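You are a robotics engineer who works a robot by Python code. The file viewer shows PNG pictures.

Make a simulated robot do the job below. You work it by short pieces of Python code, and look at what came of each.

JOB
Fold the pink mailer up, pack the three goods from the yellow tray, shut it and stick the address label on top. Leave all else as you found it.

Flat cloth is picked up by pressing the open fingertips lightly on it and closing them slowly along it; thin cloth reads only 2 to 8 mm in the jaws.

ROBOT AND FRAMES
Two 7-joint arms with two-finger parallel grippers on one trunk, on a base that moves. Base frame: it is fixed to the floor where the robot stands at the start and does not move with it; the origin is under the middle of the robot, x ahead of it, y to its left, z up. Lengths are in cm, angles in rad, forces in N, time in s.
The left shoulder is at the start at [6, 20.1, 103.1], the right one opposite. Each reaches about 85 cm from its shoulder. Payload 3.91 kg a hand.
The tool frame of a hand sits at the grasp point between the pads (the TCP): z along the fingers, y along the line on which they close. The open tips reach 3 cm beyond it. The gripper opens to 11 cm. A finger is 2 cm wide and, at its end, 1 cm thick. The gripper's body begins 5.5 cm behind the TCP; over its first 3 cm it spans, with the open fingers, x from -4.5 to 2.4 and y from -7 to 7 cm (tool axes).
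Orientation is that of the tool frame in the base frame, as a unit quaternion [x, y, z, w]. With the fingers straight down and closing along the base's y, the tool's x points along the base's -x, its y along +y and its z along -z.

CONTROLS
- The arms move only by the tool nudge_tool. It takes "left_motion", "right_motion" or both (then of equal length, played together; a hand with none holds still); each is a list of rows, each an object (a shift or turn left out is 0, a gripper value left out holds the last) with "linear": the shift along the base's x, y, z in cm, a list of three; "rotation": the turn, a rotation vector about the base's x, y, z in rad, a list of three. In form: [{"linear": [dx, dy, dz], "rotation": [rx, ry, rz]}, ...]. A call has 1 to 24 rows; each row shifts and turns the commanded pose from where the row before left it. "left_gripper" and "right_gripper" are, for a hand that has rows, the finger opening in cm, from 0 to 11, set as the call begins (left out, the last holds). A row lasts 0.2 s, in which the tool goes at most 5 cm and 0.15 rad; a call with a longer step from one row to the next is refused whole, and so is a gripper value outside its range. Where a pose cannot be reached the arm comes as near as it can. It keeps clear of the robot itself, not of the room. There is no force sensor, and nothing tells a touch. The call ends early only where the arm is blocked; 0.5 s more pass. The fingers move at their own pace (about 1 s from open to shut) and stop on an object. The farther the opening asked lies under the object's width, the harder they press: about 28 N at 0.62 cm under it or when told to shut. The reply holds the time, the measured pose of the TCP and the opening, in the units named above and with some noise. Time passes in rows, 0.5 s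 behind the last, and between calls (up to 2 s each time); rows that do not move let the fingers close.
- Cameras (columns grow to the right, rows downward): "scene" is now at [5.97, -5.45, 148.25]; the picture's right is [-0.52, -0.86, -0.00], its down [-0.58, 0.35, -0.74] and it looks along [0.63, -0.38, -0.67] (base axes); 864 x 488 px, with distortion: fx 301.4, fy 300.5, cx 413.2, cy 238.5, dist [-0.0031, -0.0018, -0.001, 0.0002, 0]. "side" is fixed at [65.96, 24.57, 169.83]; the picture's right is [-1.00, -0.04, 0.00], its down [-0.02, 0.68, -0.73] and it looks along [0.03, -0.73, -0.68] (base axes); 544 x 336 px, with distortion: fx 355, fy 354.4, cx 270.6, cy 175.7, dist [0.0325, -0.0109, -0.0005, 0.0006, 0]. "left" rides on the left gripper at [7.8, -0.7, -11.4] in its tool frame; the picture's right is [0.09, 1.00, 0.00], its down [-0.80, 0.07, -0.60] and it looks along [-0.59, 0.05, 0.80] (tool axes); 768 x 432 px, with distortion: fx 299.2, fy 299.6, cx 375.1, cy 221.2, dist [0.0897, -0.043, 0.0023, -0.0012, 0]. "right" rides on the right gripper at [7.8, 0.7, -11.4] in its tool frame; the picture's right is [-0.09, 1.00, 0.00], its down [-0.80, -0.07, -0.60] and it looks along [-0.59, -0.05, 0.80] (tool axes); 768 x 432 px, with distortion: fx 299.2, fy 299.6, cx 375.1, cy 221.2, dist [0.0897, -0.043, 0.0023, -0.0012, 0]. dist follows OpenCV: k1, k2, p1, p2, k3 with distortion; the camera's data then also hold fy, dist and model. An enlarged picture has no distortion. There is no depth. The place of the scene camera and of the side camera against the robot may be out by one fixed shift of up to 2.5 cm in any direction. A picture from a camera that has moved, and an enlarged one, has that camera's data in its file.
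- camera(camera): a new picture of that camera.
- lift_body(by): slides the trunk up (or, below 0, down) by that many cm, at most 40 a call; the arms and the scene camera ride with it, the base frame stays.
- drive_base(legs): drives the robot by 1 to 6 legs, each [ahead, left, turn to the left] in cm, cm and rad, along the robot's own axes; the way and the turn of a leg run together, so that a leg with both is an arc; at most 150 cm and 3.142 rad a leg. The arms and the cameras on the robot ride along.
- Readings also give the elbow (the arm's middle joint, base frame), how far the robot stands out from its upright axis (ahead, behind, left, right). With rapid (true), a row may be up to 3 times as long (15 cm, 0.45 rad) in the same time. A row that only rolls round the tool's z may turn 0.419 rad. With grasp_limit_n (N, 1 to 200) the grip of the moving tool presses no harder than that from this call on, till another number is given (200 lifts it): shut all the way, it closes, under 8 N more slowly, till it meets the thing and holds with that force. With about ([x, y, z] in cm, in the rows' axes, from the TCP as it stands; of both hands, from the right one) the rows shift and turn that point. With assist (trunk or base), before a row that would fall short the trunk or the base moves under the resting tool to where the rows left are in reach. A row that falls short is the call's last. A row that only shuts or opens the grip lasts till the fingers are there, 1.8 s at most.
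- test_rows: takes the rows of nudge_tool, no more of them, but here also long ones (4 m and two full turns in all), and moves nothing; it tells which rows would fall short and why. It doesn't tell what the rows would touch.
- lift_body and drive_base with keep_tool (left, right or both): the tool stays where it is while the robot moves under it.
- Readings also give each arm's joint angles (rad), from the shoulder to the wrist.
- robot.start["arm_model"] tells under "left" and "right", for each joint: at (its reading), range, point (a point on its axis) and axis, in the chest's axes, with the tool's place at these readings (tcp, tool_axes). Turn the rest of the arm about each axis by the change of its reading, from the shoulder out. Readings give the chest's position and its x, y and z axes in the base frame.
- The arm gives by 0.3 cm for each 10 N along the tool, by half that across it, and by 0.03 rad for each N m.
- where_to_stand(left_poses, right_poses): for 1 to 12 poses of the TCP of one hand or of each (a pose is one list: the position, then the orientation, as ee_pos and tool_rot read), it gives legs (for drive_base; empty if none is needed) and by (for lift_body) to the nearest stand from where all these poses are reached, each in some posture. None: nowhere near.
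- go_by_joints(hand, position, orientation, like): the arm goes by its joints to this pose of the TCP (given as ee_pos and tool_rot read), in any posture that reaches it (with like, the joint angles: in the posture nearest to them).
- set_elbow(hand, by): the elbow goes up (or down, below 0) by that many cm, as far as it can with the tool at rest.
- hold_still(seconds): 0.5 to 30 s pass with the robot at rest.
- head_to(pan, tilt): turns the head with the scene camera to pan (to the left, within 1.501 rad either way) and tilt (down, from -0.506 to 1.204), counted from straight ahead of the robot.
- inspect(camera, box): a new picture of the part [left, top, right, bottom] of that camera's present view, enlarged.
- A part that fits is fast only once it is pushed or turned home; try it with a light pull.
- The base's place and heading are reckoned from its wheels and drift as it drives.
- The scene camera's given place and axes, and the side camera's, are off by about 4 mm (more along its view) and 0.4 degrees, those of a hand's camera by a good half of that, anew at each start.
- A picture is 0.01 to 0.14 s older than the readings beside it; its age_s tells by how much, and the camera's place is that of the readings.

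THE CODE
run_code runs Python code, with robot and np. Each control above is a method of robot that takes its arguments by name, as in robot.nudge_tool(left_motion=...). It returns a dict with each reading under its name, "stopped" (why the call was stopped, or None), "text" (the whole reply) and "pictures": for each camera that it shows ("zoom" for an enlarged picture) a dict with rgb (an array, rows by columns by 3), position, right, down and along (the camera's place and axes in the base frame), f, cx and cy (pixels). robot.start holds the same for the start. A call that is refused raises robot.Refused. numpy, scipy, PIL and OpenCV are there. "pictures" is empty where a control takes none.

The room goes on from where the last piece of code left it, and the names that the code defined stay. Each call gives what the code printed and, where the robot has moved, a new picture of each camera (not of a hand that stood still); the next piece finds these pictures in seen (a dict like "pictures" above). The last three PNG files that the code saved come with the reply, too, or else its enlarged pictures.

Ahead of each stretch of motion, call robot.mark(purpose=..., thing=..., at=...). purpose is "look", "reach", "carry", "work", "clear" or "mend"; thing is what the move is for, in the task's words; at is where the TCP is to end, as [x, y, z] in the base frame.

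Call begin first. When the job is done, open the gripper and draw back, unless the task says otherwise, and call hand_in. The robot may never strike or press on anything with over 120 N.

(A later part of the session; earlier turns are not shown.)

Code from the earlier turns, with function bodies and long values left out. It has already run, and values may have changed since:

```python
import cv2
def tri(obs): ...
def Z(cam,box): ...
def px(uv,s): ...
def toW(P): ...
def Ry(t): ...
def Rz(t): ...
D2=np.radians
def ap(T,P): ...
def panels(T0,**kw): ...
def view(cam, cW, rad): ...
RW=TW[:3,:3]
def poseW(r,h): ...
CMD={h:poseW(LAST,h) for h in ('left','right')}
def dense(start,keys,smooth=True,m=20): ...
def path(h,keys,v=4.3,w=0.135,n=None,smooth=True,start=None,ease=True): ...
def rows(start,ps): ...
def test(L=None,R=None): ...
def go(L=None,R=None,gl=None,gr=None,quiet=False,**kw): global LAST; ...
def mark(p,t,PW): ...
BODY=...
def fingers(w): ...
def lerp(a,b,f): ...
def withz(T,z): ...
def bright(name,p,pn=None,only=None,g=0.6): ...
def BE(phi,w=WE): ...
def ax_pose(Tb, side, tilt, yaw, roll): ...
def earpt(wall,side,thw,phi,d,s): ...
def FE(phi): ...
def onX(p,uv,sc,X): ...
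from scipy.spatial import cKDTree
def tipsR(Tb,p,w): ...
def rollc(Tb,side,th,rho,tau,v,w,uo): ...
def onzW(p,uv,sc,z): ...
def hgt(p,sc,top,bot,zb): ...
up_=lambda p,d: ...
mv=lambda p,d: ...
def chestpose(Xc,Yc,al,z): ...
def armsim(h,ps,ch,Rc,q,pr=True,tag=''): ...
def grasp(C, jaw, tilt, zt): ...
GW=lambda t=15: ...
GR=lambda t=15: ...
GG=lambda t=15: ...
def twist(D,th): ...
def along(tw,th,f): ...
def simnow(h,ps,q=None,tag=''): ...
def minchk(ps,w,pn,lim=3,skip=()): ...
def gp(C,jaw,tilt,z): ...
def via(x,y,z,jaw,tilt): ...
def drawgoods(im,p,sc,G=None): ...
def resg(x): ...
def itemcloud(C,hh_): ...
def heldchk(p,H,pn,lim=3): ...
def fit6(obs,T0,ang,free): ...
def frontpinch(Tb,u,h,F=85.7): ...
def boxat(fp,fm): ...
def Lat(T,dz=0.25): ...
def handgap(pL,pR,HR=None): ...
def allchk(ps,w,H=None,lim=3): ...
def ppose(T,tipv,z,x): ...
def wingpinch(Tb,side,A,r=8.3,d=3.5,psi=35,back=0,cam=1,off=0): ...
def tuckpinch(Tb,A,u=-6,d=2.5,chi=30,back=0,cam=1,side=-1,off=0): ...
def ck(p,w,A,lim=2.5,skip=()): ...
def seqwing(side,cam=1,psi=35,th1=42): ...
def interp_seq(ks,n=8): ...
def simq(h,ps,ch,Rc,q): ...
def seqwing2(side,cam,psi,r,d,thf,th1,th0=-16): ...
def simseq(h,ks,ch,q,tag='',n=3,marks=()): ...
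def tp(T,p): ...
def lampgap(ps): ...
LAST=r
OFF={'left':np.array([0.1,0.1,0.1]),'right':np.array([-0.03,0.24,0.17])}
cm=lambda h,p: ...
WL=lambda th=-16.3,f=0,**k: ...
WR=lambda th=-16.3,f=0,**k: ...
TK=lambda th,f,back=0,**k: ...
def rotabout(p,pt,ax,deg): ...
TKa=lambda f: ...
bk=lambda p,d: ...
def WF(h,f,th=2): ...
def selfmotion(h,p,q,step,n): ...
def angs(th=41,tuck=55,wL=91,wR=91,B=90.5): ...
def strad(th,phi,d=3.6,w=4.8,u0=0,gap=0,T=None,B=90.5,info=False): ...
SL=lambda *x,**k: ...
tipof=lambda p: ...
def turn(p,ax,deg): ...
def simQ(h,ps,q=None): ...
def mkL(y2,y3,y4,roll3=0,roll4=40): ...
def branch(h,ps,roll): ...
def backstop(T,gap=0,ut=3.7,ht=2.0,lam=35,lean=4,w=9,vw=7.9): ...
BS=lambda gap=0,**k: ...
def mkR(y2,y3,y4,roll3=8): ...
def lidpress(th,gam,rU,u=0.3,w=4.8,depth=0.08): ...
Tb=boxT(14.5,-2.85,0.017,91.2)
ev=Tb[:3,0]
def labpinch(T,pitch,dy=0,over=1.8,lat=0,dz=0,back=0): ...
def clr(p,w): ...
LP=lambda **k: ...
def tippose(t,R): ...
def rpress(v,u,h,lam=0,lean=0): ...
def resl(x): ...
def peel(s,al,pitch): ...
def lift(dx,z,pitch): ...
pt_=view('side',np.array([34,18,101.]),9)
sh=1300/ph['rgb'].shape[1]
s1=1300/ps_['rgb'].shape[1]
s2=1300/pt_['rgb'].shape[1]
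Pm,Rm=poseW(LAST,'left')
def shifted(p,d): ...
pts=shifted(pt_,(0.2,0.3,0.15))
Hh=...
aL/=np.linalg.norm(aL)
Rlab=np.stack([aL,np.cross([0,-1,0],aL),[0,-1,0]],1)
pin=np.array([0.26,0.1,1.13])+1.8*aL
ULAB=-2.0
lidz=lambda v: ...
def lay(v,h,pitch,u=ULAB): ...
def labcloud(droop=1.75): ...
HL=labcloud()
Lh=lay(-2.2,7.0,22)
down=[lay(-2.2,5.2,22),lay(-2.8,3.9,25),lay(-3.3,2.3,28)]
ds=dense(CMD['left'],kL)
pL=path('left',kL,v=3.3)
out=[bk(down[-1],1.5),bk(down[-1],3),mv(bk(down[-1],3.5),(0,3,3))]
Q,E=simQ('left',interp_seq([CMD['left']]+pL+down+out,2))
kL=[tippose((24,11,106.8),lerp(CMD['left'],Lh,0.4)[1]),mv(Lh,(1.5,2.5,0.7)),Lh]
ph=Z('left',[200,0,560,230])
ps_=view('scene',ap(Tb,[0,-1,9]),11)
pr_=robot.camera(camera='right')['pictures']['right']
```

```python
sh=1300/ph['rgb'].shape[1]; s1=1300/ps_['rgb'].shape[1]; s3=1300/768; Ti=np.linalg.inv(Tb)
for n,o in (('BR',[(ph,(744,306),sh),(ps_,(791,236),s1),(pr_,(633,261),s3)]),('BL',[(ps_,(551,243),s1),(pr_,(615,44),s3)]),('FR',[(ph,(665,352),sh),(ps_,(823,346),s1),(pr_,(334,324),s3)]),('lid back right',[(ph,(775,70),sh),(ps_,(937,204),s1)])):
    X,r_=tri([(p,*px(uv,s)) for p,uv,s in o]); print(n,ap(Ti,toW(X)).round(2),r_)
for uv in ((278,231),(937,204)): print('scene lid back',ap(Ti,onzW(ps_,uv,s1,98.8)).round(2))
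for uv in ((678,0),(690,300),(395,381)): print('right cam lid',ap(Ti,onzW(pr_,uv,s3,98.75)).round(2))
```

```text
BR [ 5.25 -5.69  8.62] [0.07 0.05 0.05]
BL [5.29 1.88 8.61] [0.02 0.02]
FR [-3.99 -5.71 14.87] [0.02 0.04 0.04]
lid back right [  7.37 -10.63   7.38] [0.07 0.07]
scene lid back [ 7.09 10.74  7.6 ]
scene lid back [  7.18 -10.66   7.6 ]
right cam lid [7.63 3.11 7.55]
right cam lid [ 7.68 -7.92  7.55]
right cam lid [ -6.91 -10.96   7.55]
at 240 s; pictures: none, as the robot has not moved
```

```python
down=[lay(-1.85,6.55,22,-2.05),lay(-1.85,5.95,22,-2.05),lay(-2.35,5.1,22.5,-2.05),lay(-2.75,4.15,23.5,-2.05),lay(-3.1,3.2,25,-2.05),lay(-3.35,2.4,26,-2.05)]
OFF['right']=np.array([0.0,0.27,0.11])
def RP(v,u,hl,lam=0,lean=0): return rpress(v,u,lidz(v)-91.2+hl,lam,lean)
kr=path('right',[RP(4.9,-3.5,4.5,5),RP(4.5,-2,1.6)],n=len(down)+1,ease=False)
dl=down+[down[-1]]
print([round(handgap(a_,b_),1) for a_,b_ in zip(dl,kr)])
mark('carry','address label',down[-1][0])
go(dl,kr)
ph=Z('left',[200,0,560,230]); bright('a',ph,None,g=0.7)
pt_=view('side',ap(Tb,[0,-2,9]),8); bright('b',pt_,None,g=0.7); pr_=robot.camera(camera='right')['pictures']['right']; bright('c',pr_,None,g=0.7)
```

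```text
[np.float64(2.9), np.float64(2.4), np.float64(2.6), np.float64(2.8), np.float64(2.9), np.float64(2.8), np.float64(2.5)]
left W [  8.6   -4.46 102.28] meas-cmd [0.11 0.23 0.09] [0.004 0.001 0.001] grip 0.02 q [-0.883, 0.864, -0.223, 2.327, 0.613, -1.007, 1.445]
right W [ 19.11  -4.72 103.32] meas-cmd [0.07 0.32 0.07] [-0.     0.003 -0.001] grip 0.0 q [-0.096, 0.984, 0.579, 1.286, -0.826, 1.286, 2.445]
['time_s: 241.8', "left joints allow a turn about the tool's z of: [2.967, -3.316]", "right joints allow a turn about the tool's z of: [1.222, -5.585]"] stopped: None
at 242 s; pictures: scene, right, left, side, a.png, b.png, c.png
```

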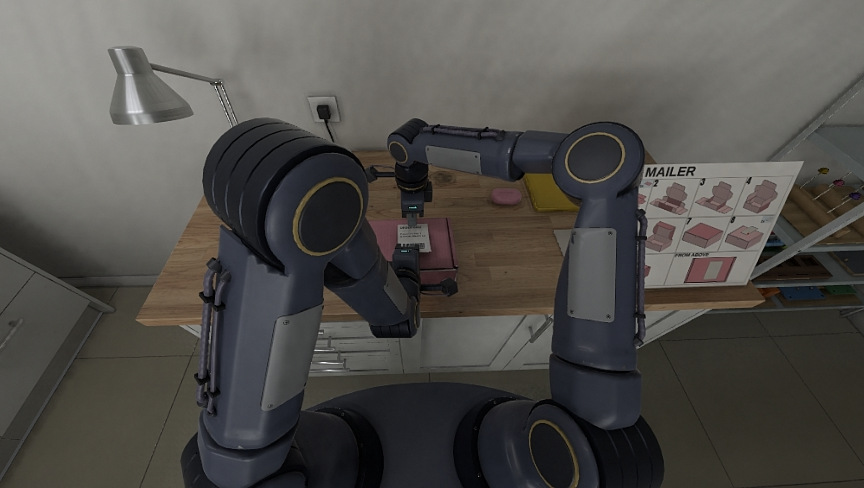

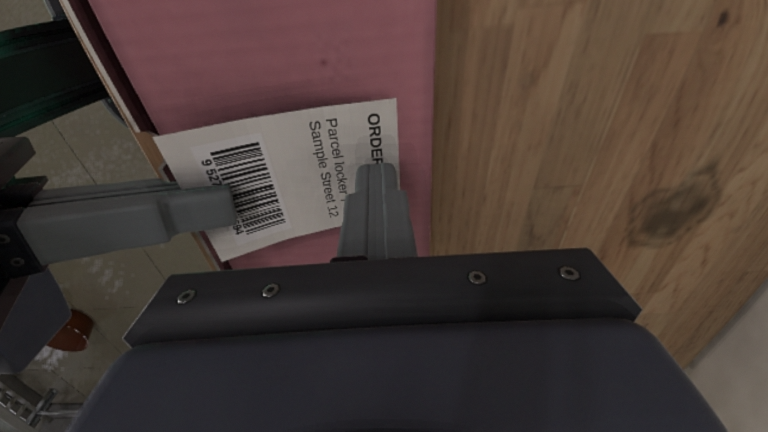

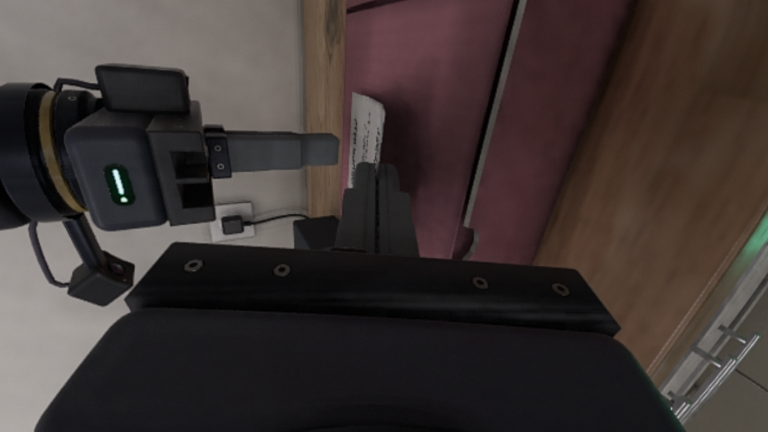

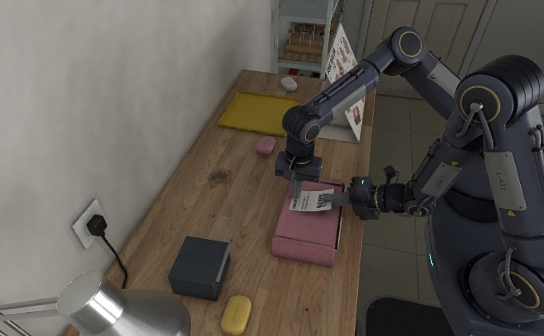

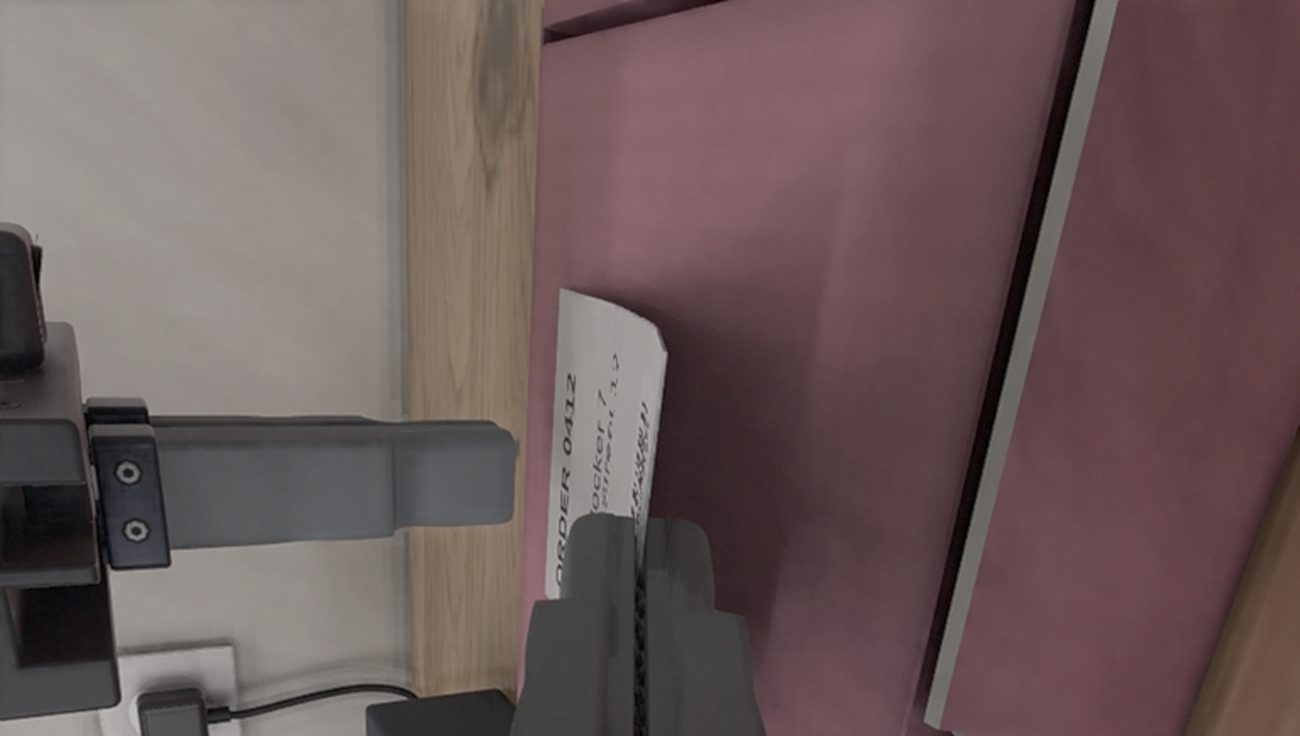

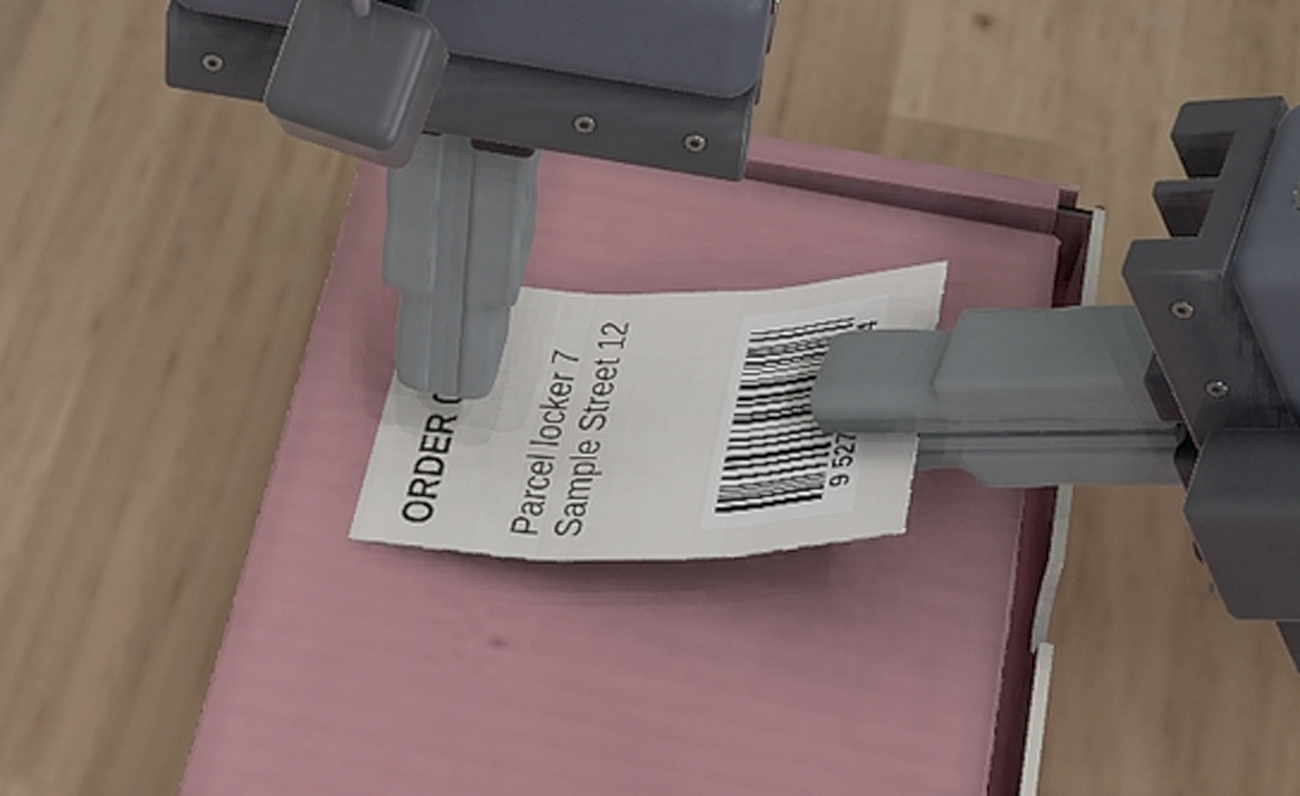

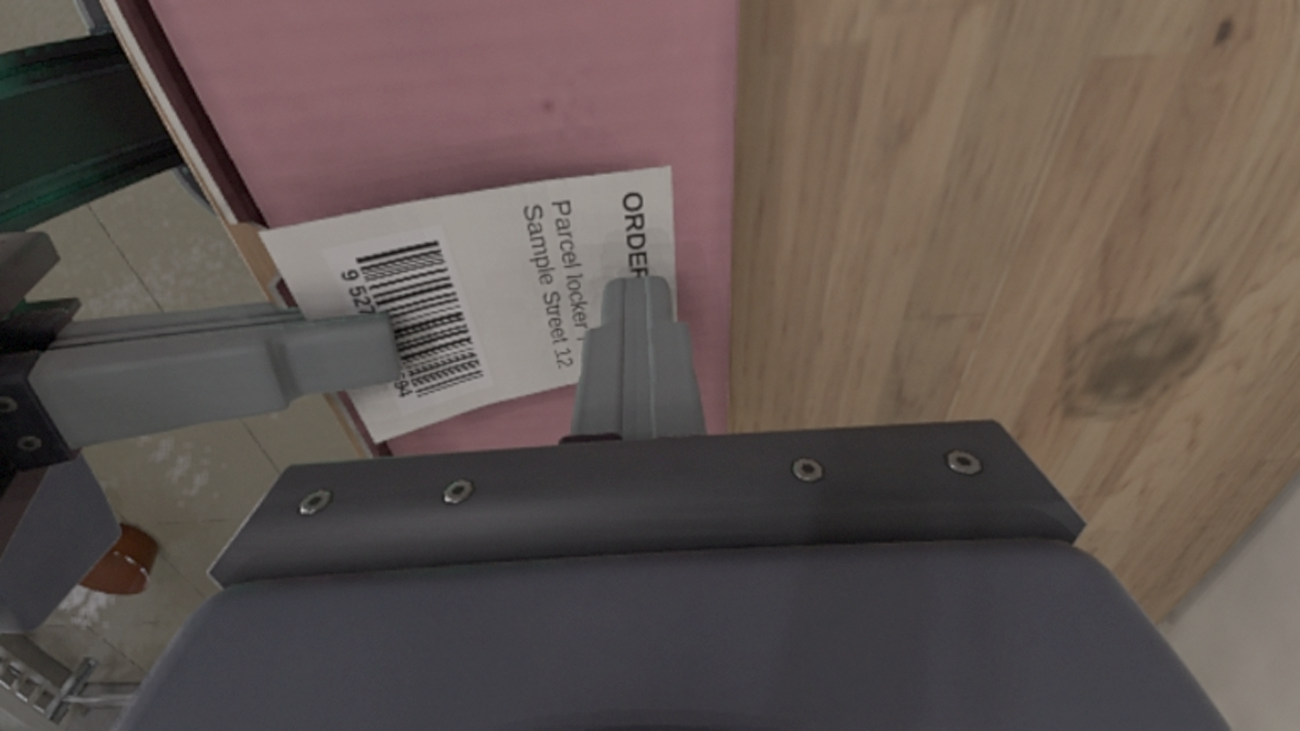

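```python
print('BL',ap(Ti,onzW(pr_,(670,167),s3,98.8)).round(2),'lid back edge',ap(Ti,onzW(pr_,(735,167),s3,98.75)).round(2))
mark('work','address label, pressed on',RP(4.5,-2,-0.3)[0])
go(R=[RP(4.5,-2,0.6),RP(4.5,-2,0.0),RP(4.5,-2,-0.35)])
ph=Z('left',[200,0,560,230]); bright('a',ph,None,g=0.7)
pt_=view('side',ap(Tb,[0,-2,9]),8); bright('b',pt_,None,g=0.7)
```

```text
BL [5.85 1.79 7.6 ] lid back edge [7.79 1.59 7.55]
left W [  8.62  -4.47 102.29] meas-cmd [0.13 0.22 0.1 ] [0.001 0.002 0.003] grip 0.02 q [-0.881, 0.862, -0.223, 2.327, 0.613, -1.004, 1.445]
right W [ 18.94  -4.64 101.66] meas-cmd [-0.09  0.41  0.36] [-0.     0.003 -0.001] grip 0.0 q [-0.08, 1.011, 0.581, 1.302, -0.852, 1.257, 2.459]
['time_s: 242.7', "right joints allow a turn about the tool's z of: [1.222, -5.585]"] stopped: None
at 243 s; pictures: scene, right, side, a.png, b.png
```

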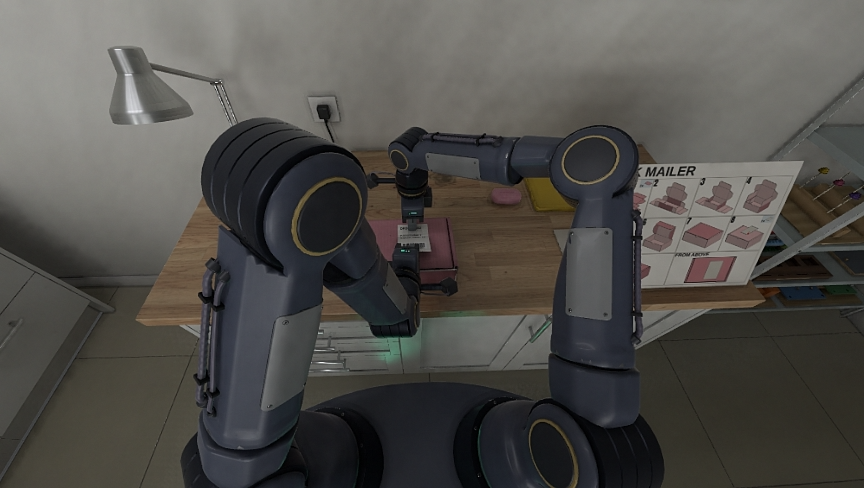

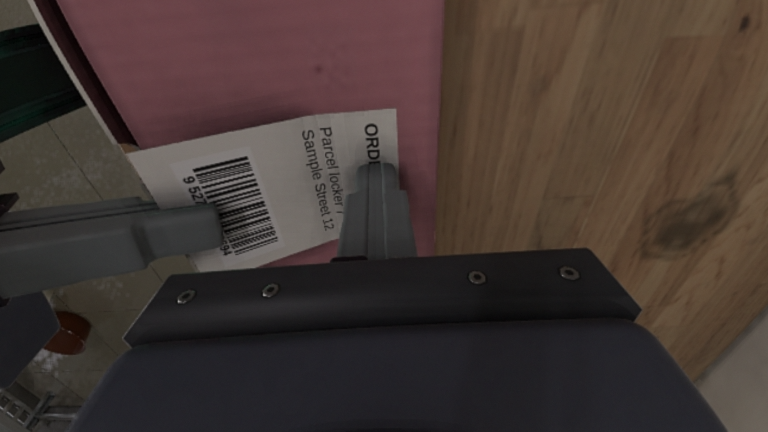

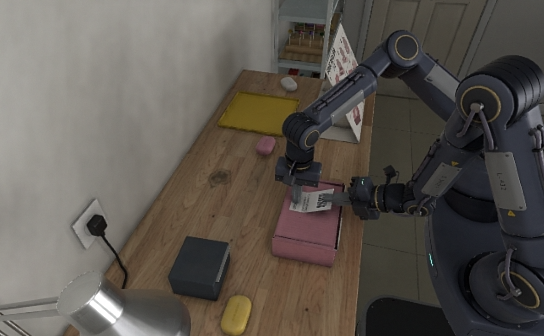

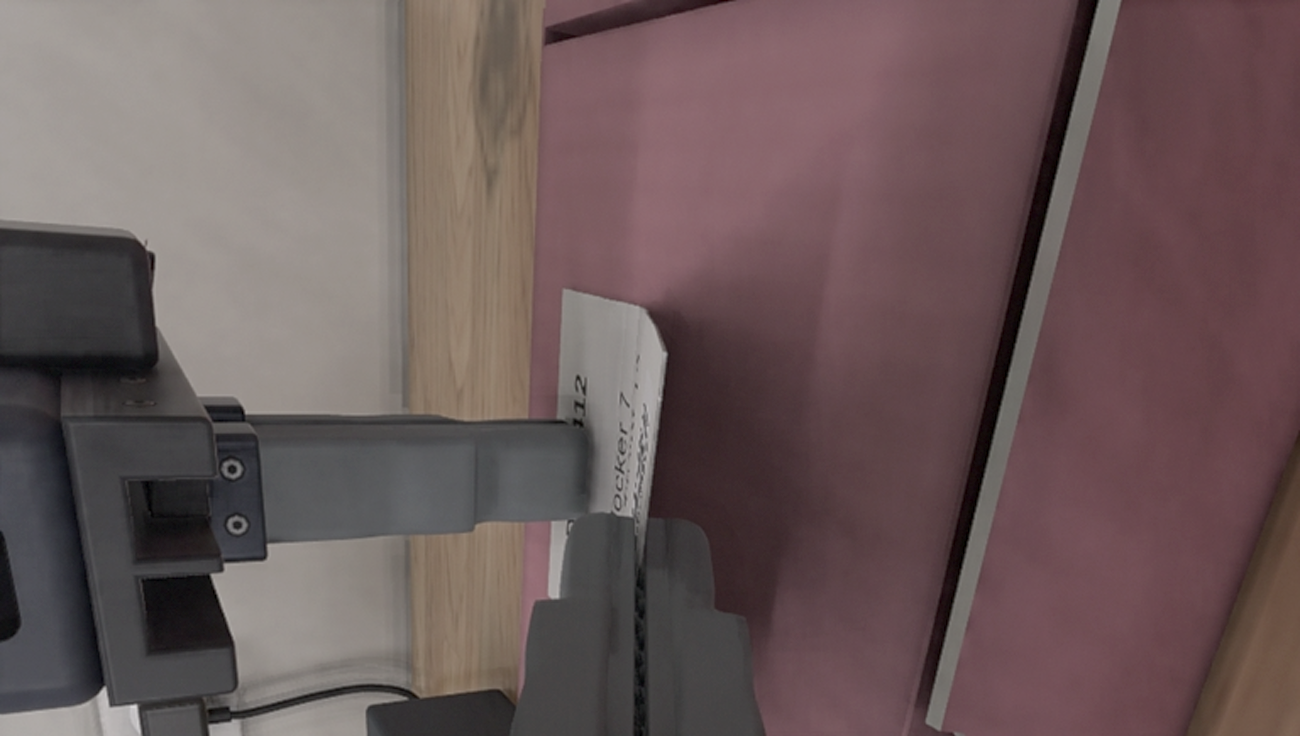

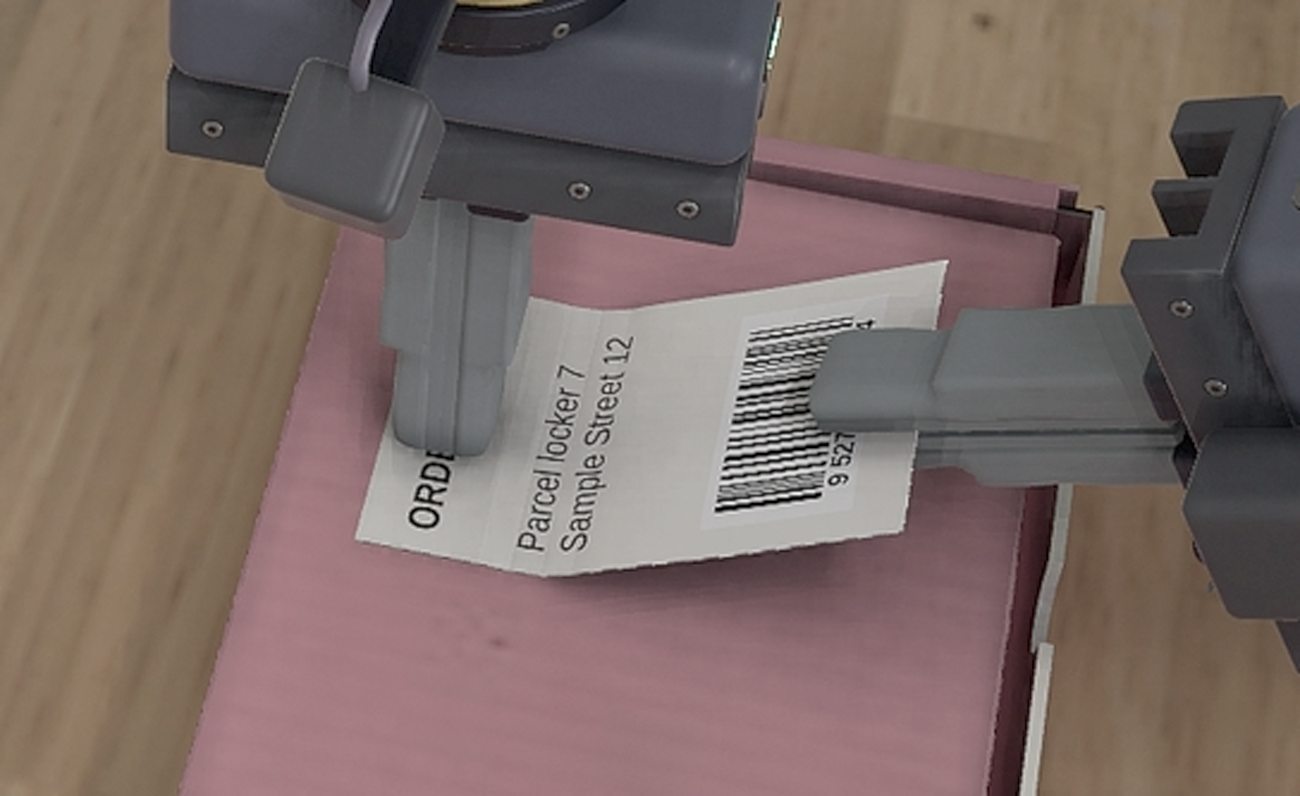

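```python
c0=CMD['left']; Lend=tippose((9,20,108),Rz(D2(-8))@Ry(D2(18))@c0[1])
kL=[bk(c0,1.5),mv(bk(c0,3.0),(0,0.3,0.2)),mv(bk(c0,3.6),(0.3,4,2.5)),Lend]
pL=[c0]*2+path('left',kL[:2],v=1.5,ease=False)+path('left',kL[2:],start=kL[1],v=4)
print(allchk(dense(c0,kL),1.6,lim=2.5),min(handgap(p_,CMD['right']) for p_ in pL)); Q,E=simQ('left',pL); print(Q[-1].round(1),E.max())
t_=robot.test_rows(left_motion=rows(c0,pL))['text']; print(t_)
if 'every row is in reach' in t_:
    mark('clear','address label',Lend[0])
    go(L=pL,gl=1.6)
    pt_=view('side',ap(Tb,[0,-2,9]),8); bright('b',pt_,None,g=0.7); ps_=view('scene',ap(Tb,[0,-1,8]),11); bright('a',ps_,None,g=0.7)
```

```text
({'fing-F': (1.8, 0), 'fing-lid': (1.0, 0), 'fing-tuck': (1.9, 0)}, 81) 2.5074424842280716
[-0.2  0.  -0.5  2.3 -2.1 -0.2  3. ] 0.867858657076434
every row is in reach
left W [  6.91  20.93 110.11] meas-cmd [-0.05  0.15  0.06] [0.002 0.005 0.002] grip 1.62 q [1.763, 0.133, 1.574, 2.304, 0.389, 0.133, 0.599]
right W [ 19.    -4.65 101.51] meas-cmd [-0.04  0.39  0.21] [-0.002  0.001 -0.001] grip 0.0 q [-0.08, 1.012, 0.579, 1.3, -0.853, 1.253, 2.459]
['time_s: 248.0', "left joints allow a turn about the tool's z of: [5.236, -3.316]"] stopped: None
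at 248 s; pictures: scene, left, side, b.png, a.png
```

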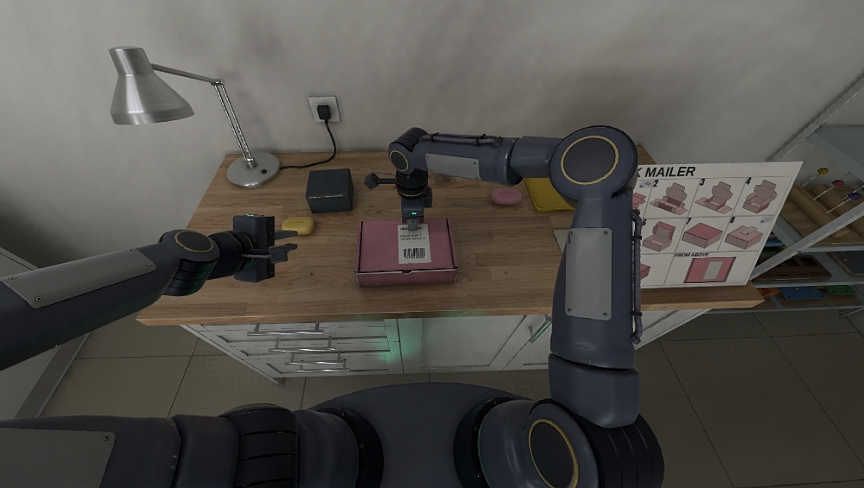

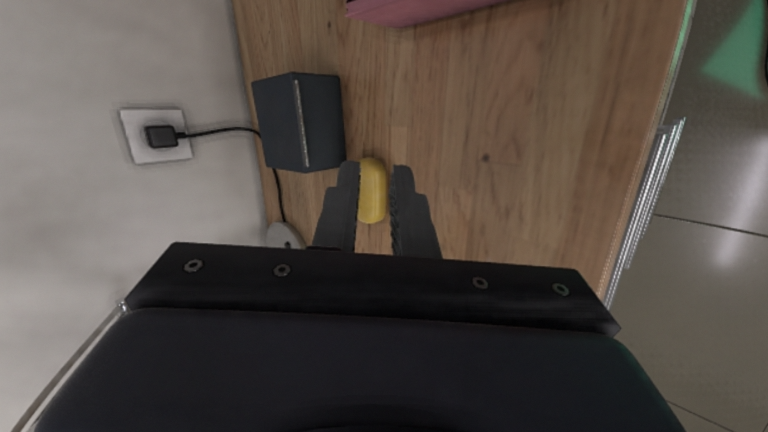

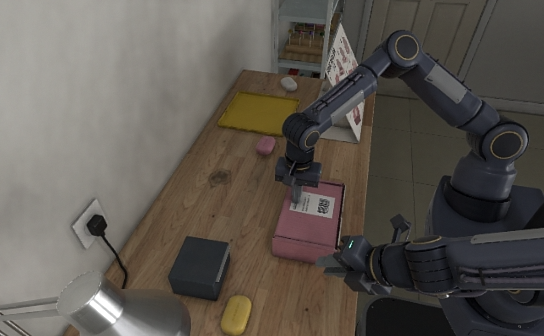

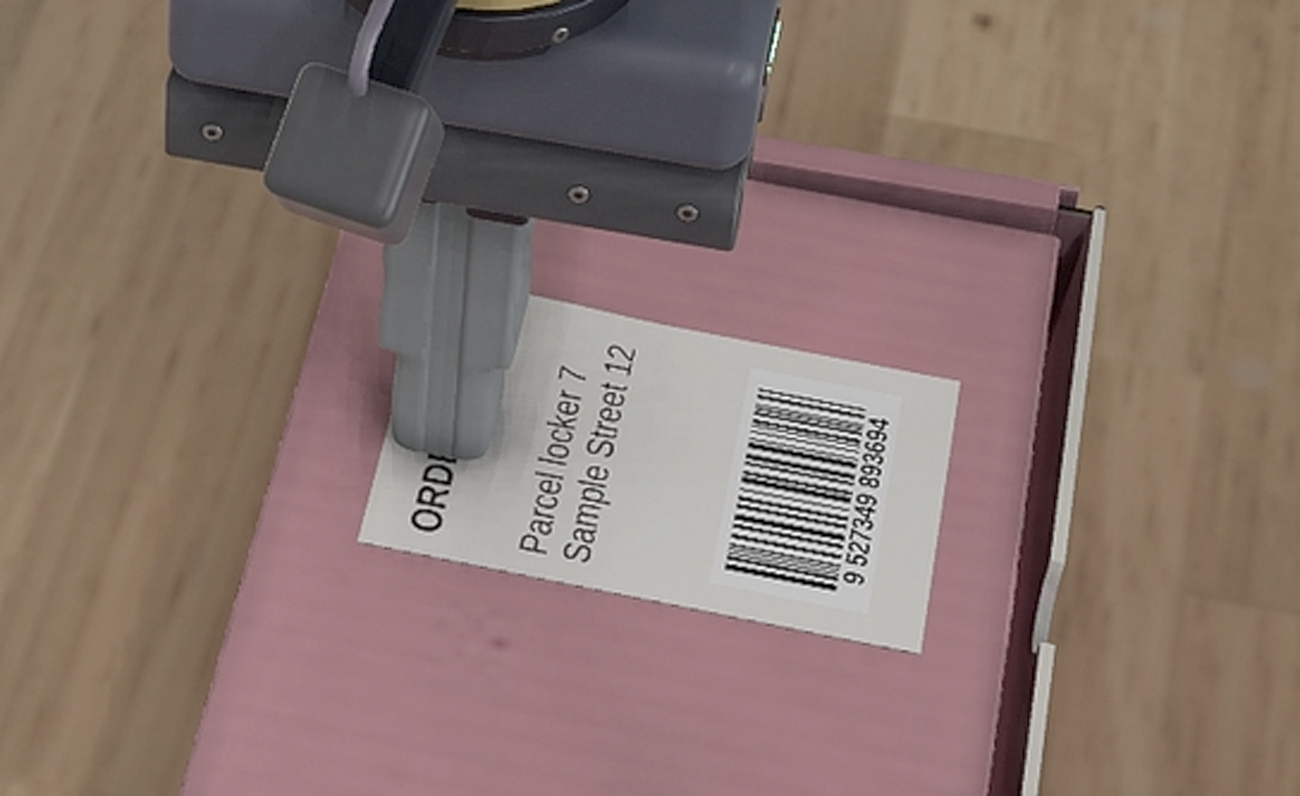

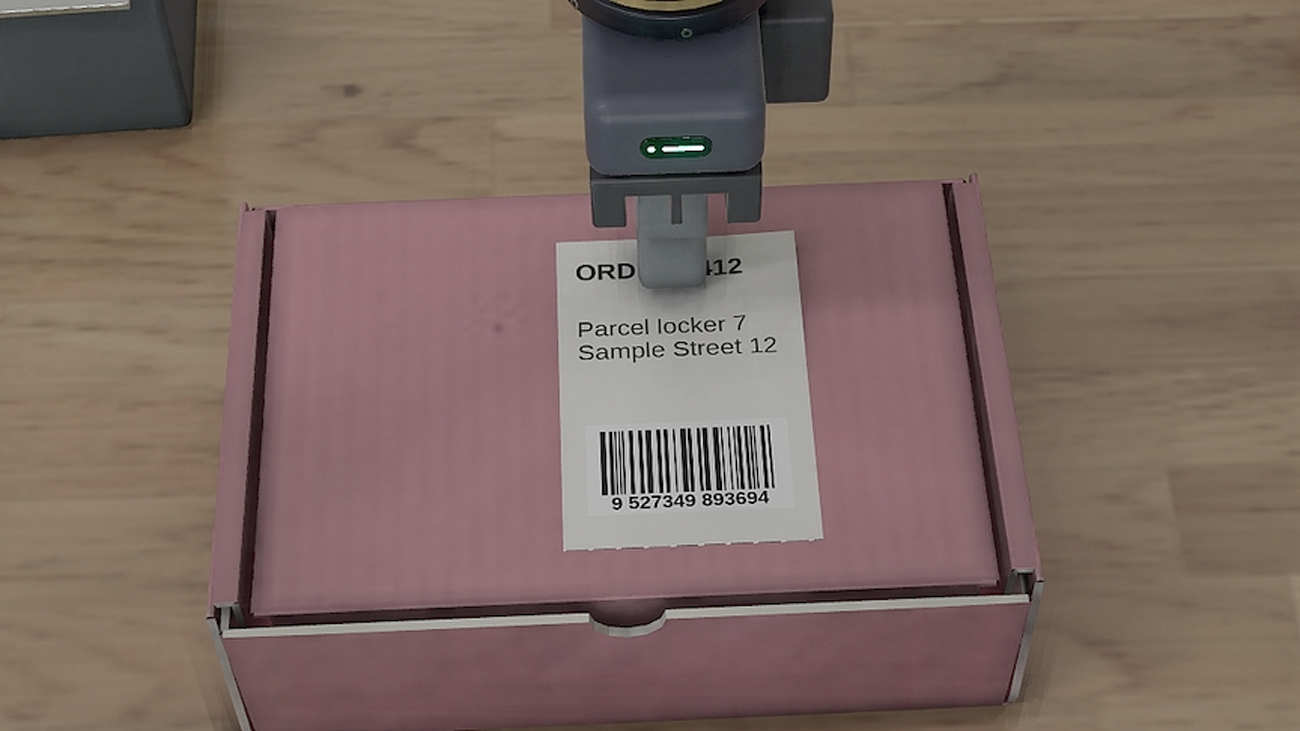

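```python
print(toW(LAST['left_elbow']).round(0))
kr=[RP(4.4,-2.1,-0.6),RP(3.7,-2.1,-0.6),RP(2.6,-2.1,-0.6),RP(1.4,-2.1,-0.6),RP(0.3,-2.1,-0.6)]
mark('work','address label, rubbed down',RP(-4.3,-2.1,-0.6)[0])
go(R=kr)
ps2=view('scene',ap(Tb,[0,-1,8]),11); bright('a',ps2,None,g=0.7)
```

```text
[-31.  31. 144.]
left W [  6.89  20.92 110.1 ] meas-cmd [-0.07  0.13  0.05] [0.002 0.005 0.002] grip 1.62 q [1.782, 0.129, 1.595, 2.302, 0.393, 0.136, 0.6]
right W [ 15.1   -4.57 101.49] meas-cmd [0.27 0.65 0.58] [ 0.003 -0.012 -0.005] grip 0.0 q [-0.068, 0.934, 0.593, 1.482, -0.86, 1.183, 2.559]
['time_s: 249.4', "right joints allow a turn about the tool's z of: [1.745, -5.76]"] stopped: None
at 249 s; pictures: scene, right, side, a.png
```

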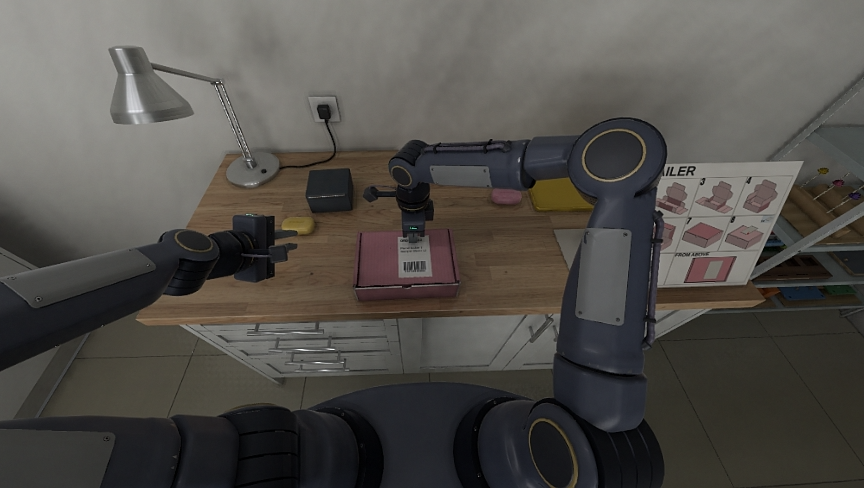

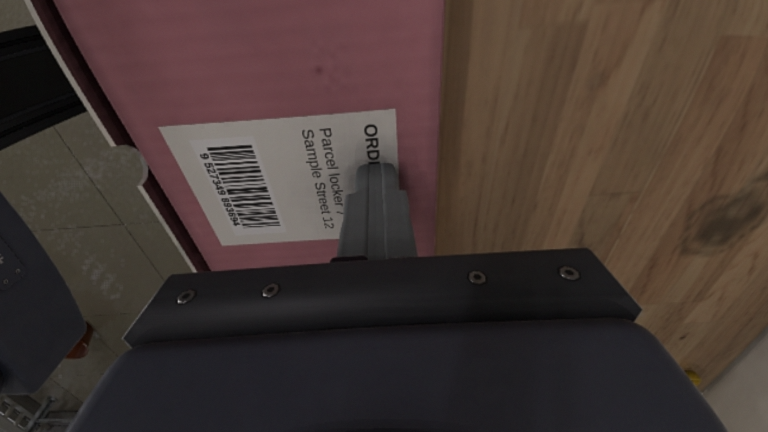

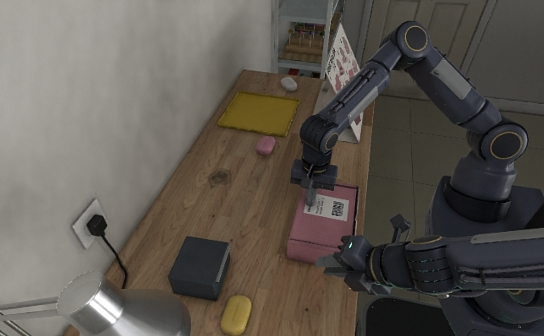

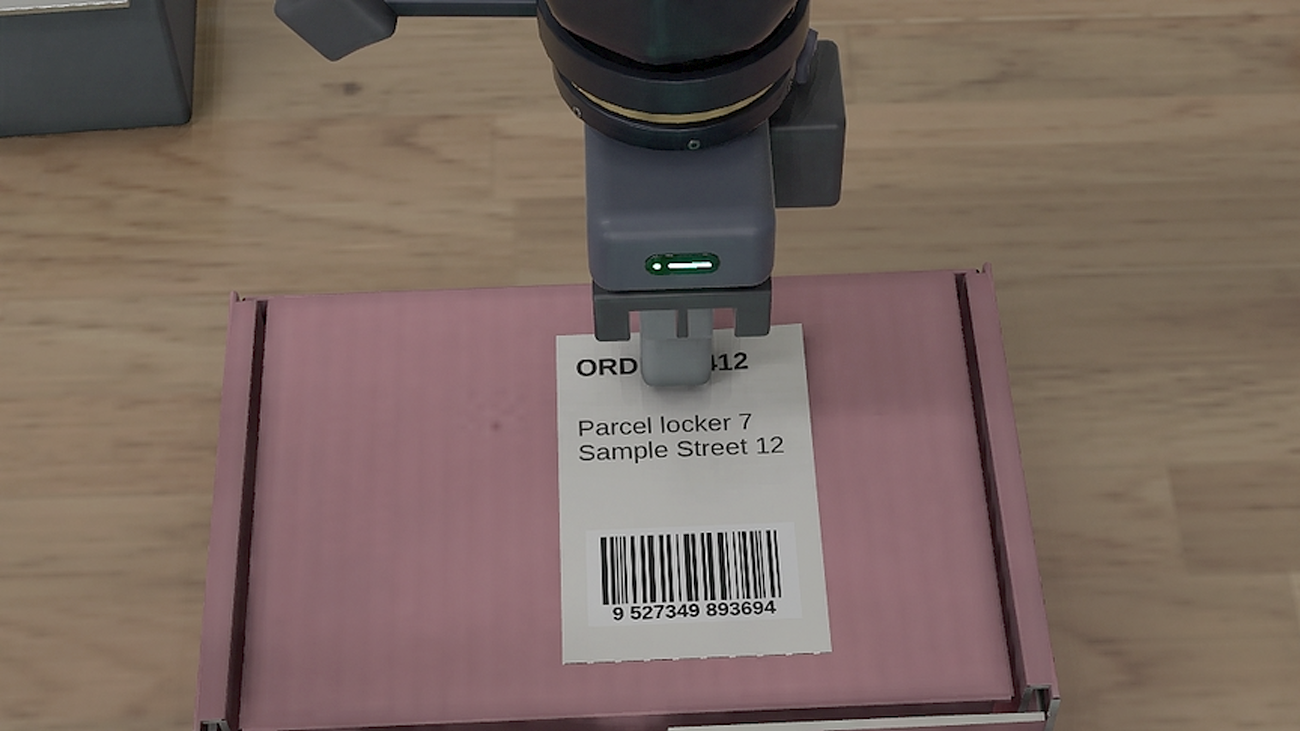

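```python
ps2=view('scene',ap(Tb,[-3.9,0,7]),13); s1=1300/ps2['rgb'].shape[1]
Tb2=Tb.copy(); Tb2[:3,3]+=np.array([-3.9,0.05,0]); bright('a',ps2,panels(withz(Tb2,91.1),**angs(th=92,tuck=86)),g=0.7,only=['F','lid','sL','sR'])
```

```text
at 249 s; pictures: a.png
```

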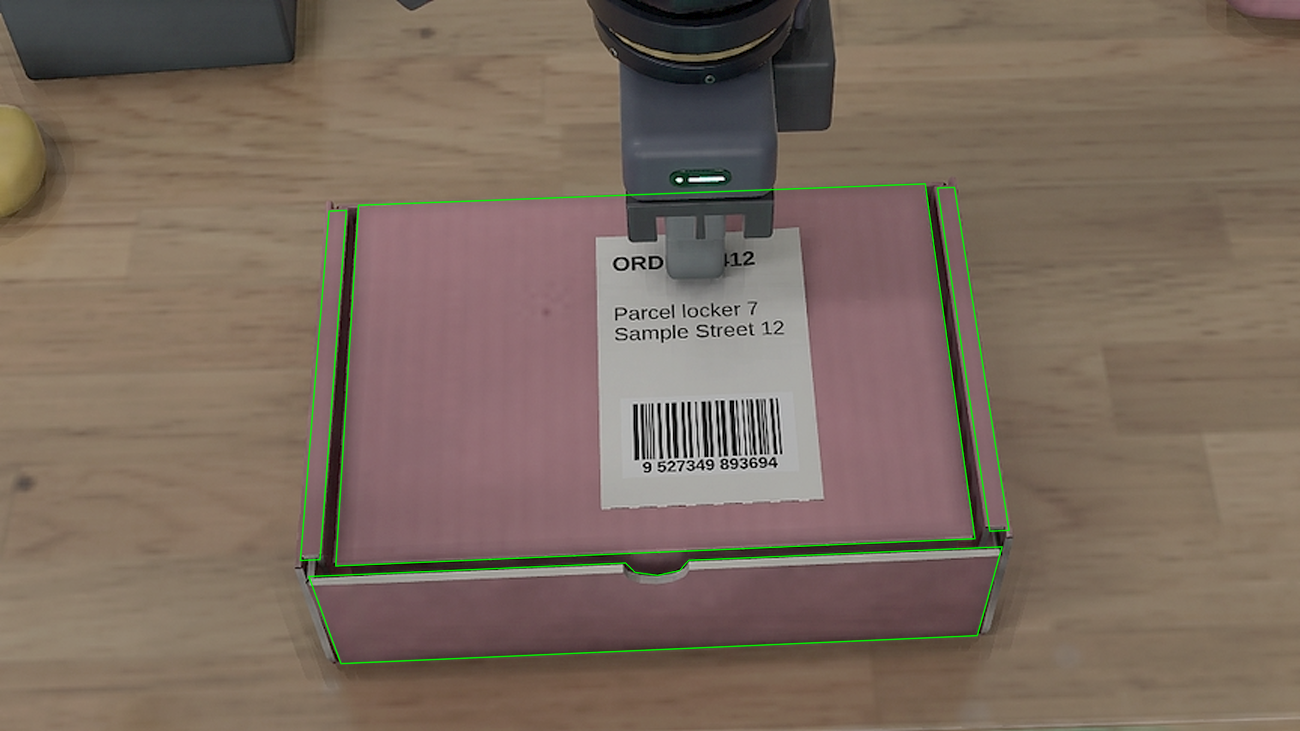

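```python
Tb=Tb2
mark('work','address label, pressed on',RP(-0.1,-2.15,-0.65)[0])
kr=[RP(4.25,-2.05,0.0),RP(3.7,-2.1,0.8),RP(1.8,-2.15,1.1),RP(0.2,-2.15,0.7),RP(-0.1,-2.15,0.0),RP(-0.1,-2.15,-0.4),RP(-0.1,-2.15,-0.65),RP(-0.1,-2.15,-0.65)]
go(R=kr)
c0=CMD['right']; back=mv(c0,4.4*ev)
mark('mend','mailer, slid back from the counter edge',back[0])
go(R=path('right',[back],v=1.2))
ps2=view('scene',ap(Tb,[3.9,0,7]),13); bright('a',ps2,None,g=0.7)
```

```text
left W [  6.93  20.99 109.98] meas-cmd [-0.03  0.2  -0.07] [0.002 0.002 0.001] grip 1.62 q [1.766, 0.131, 1.578, 2.304, 0.391, 0.133, 0.599]
right W [ 10.58  -4.76 101.45] meas-cmd [0.05 0.47 0.6 ] [-0.001 -0.004 -0.001] grip 0.0 q [-0.068, 0.867, 0.604, 1.651, -0.857, 1.122, 2.658]
['time_s: 251.0', "right joints allow a turn about the tool's z of: [1.745, -5.76]"] stopped: None
left W [  6.92  20.94 110.25] meas-cmd [-0.04  0.15  0.2 ] [0.001 0.003 0.   ] grip 1.62 q [1.777, 0.131, 1.587, 2.302, 0.391, 0.136, 0.599]
right W [ 14.8   -4.51 101.49] meas-cmd [-0.13  0.63  0.64] [-0.     0.003 -0.002] grip 0.0 q [-0.077, 0.939, 0.581, 1.477, -0.843, 1.185, 2.55]
['time_s: 252.3', "right joints allow a turn about the tool's z of: [1.745, -5.76]"] stopped: None
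at 252 s; pictures: scene, side, a.png
```

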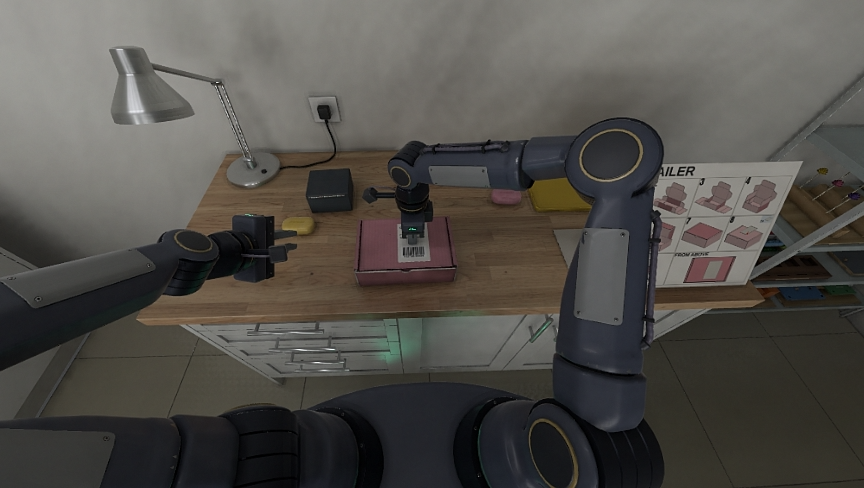

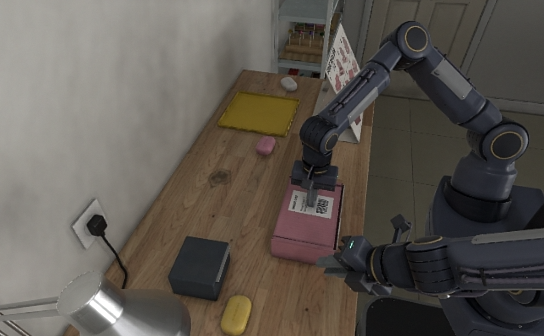

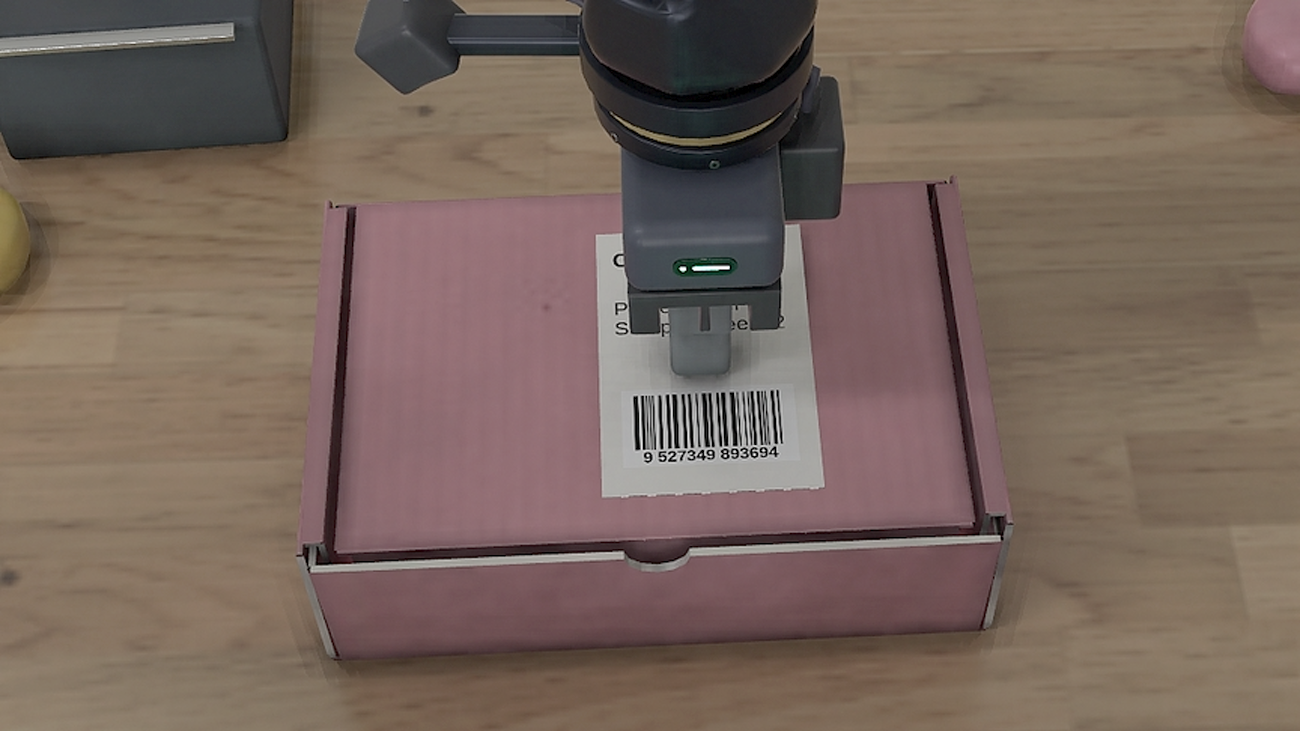

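```python
Tb=Tb.copy(); Tb[:3,3]+=np.array([4.22,0.25,0])
mark('work','address label, pressed on',RP(-3.9,-2.15,-0.62)[0])
kr=[RP(-0.1,-2.2,0.0),RP(-0.6,-2.2,0.8),RP(-2.1,-2.15,1.1),RP(-3.6,-2.15,0.7),RP(-3.9,-2.15,0.0),RP(-3.9,-2.15,-0.4),RP(-3.9,-2.15,-0.62),RP(-3.9,-2.15,-0.62),RP(-3.9,-2.15,-0.62),RP(-3.9,-2.15,-0.62)]
go(R=kr)
pt_=view('side',ap(Tb,[0,-2,8]),8); bright('b',pt_,None,g=0.7)
pl_=robot.camera(camera='left')['pictures']['left']
```

```text
left W [  6.94  20.9  110.25] meas-cmd [-0.02  0.11  0.2 ] [0.003 0.006 0.001] grip 1.62 q [1.768, 0.133, 1.578, 2.302, 0.391, 0.134, 0.599]
right W [ 10.96  -4.64 101.36] meas-cmd [0.   0.4  0.61] [ 0.     0.    -0.001] grip 0.0 q [-0.079, 0.874, 0.588, 1.632, -0.85, 1.124, 2.644]
['time_s: 254.4', "right joints allow a turn about the tool's z of: [1.745, -5.76]"] stopped: None
at 254 s; pictures: scene, right, side, b.png
```

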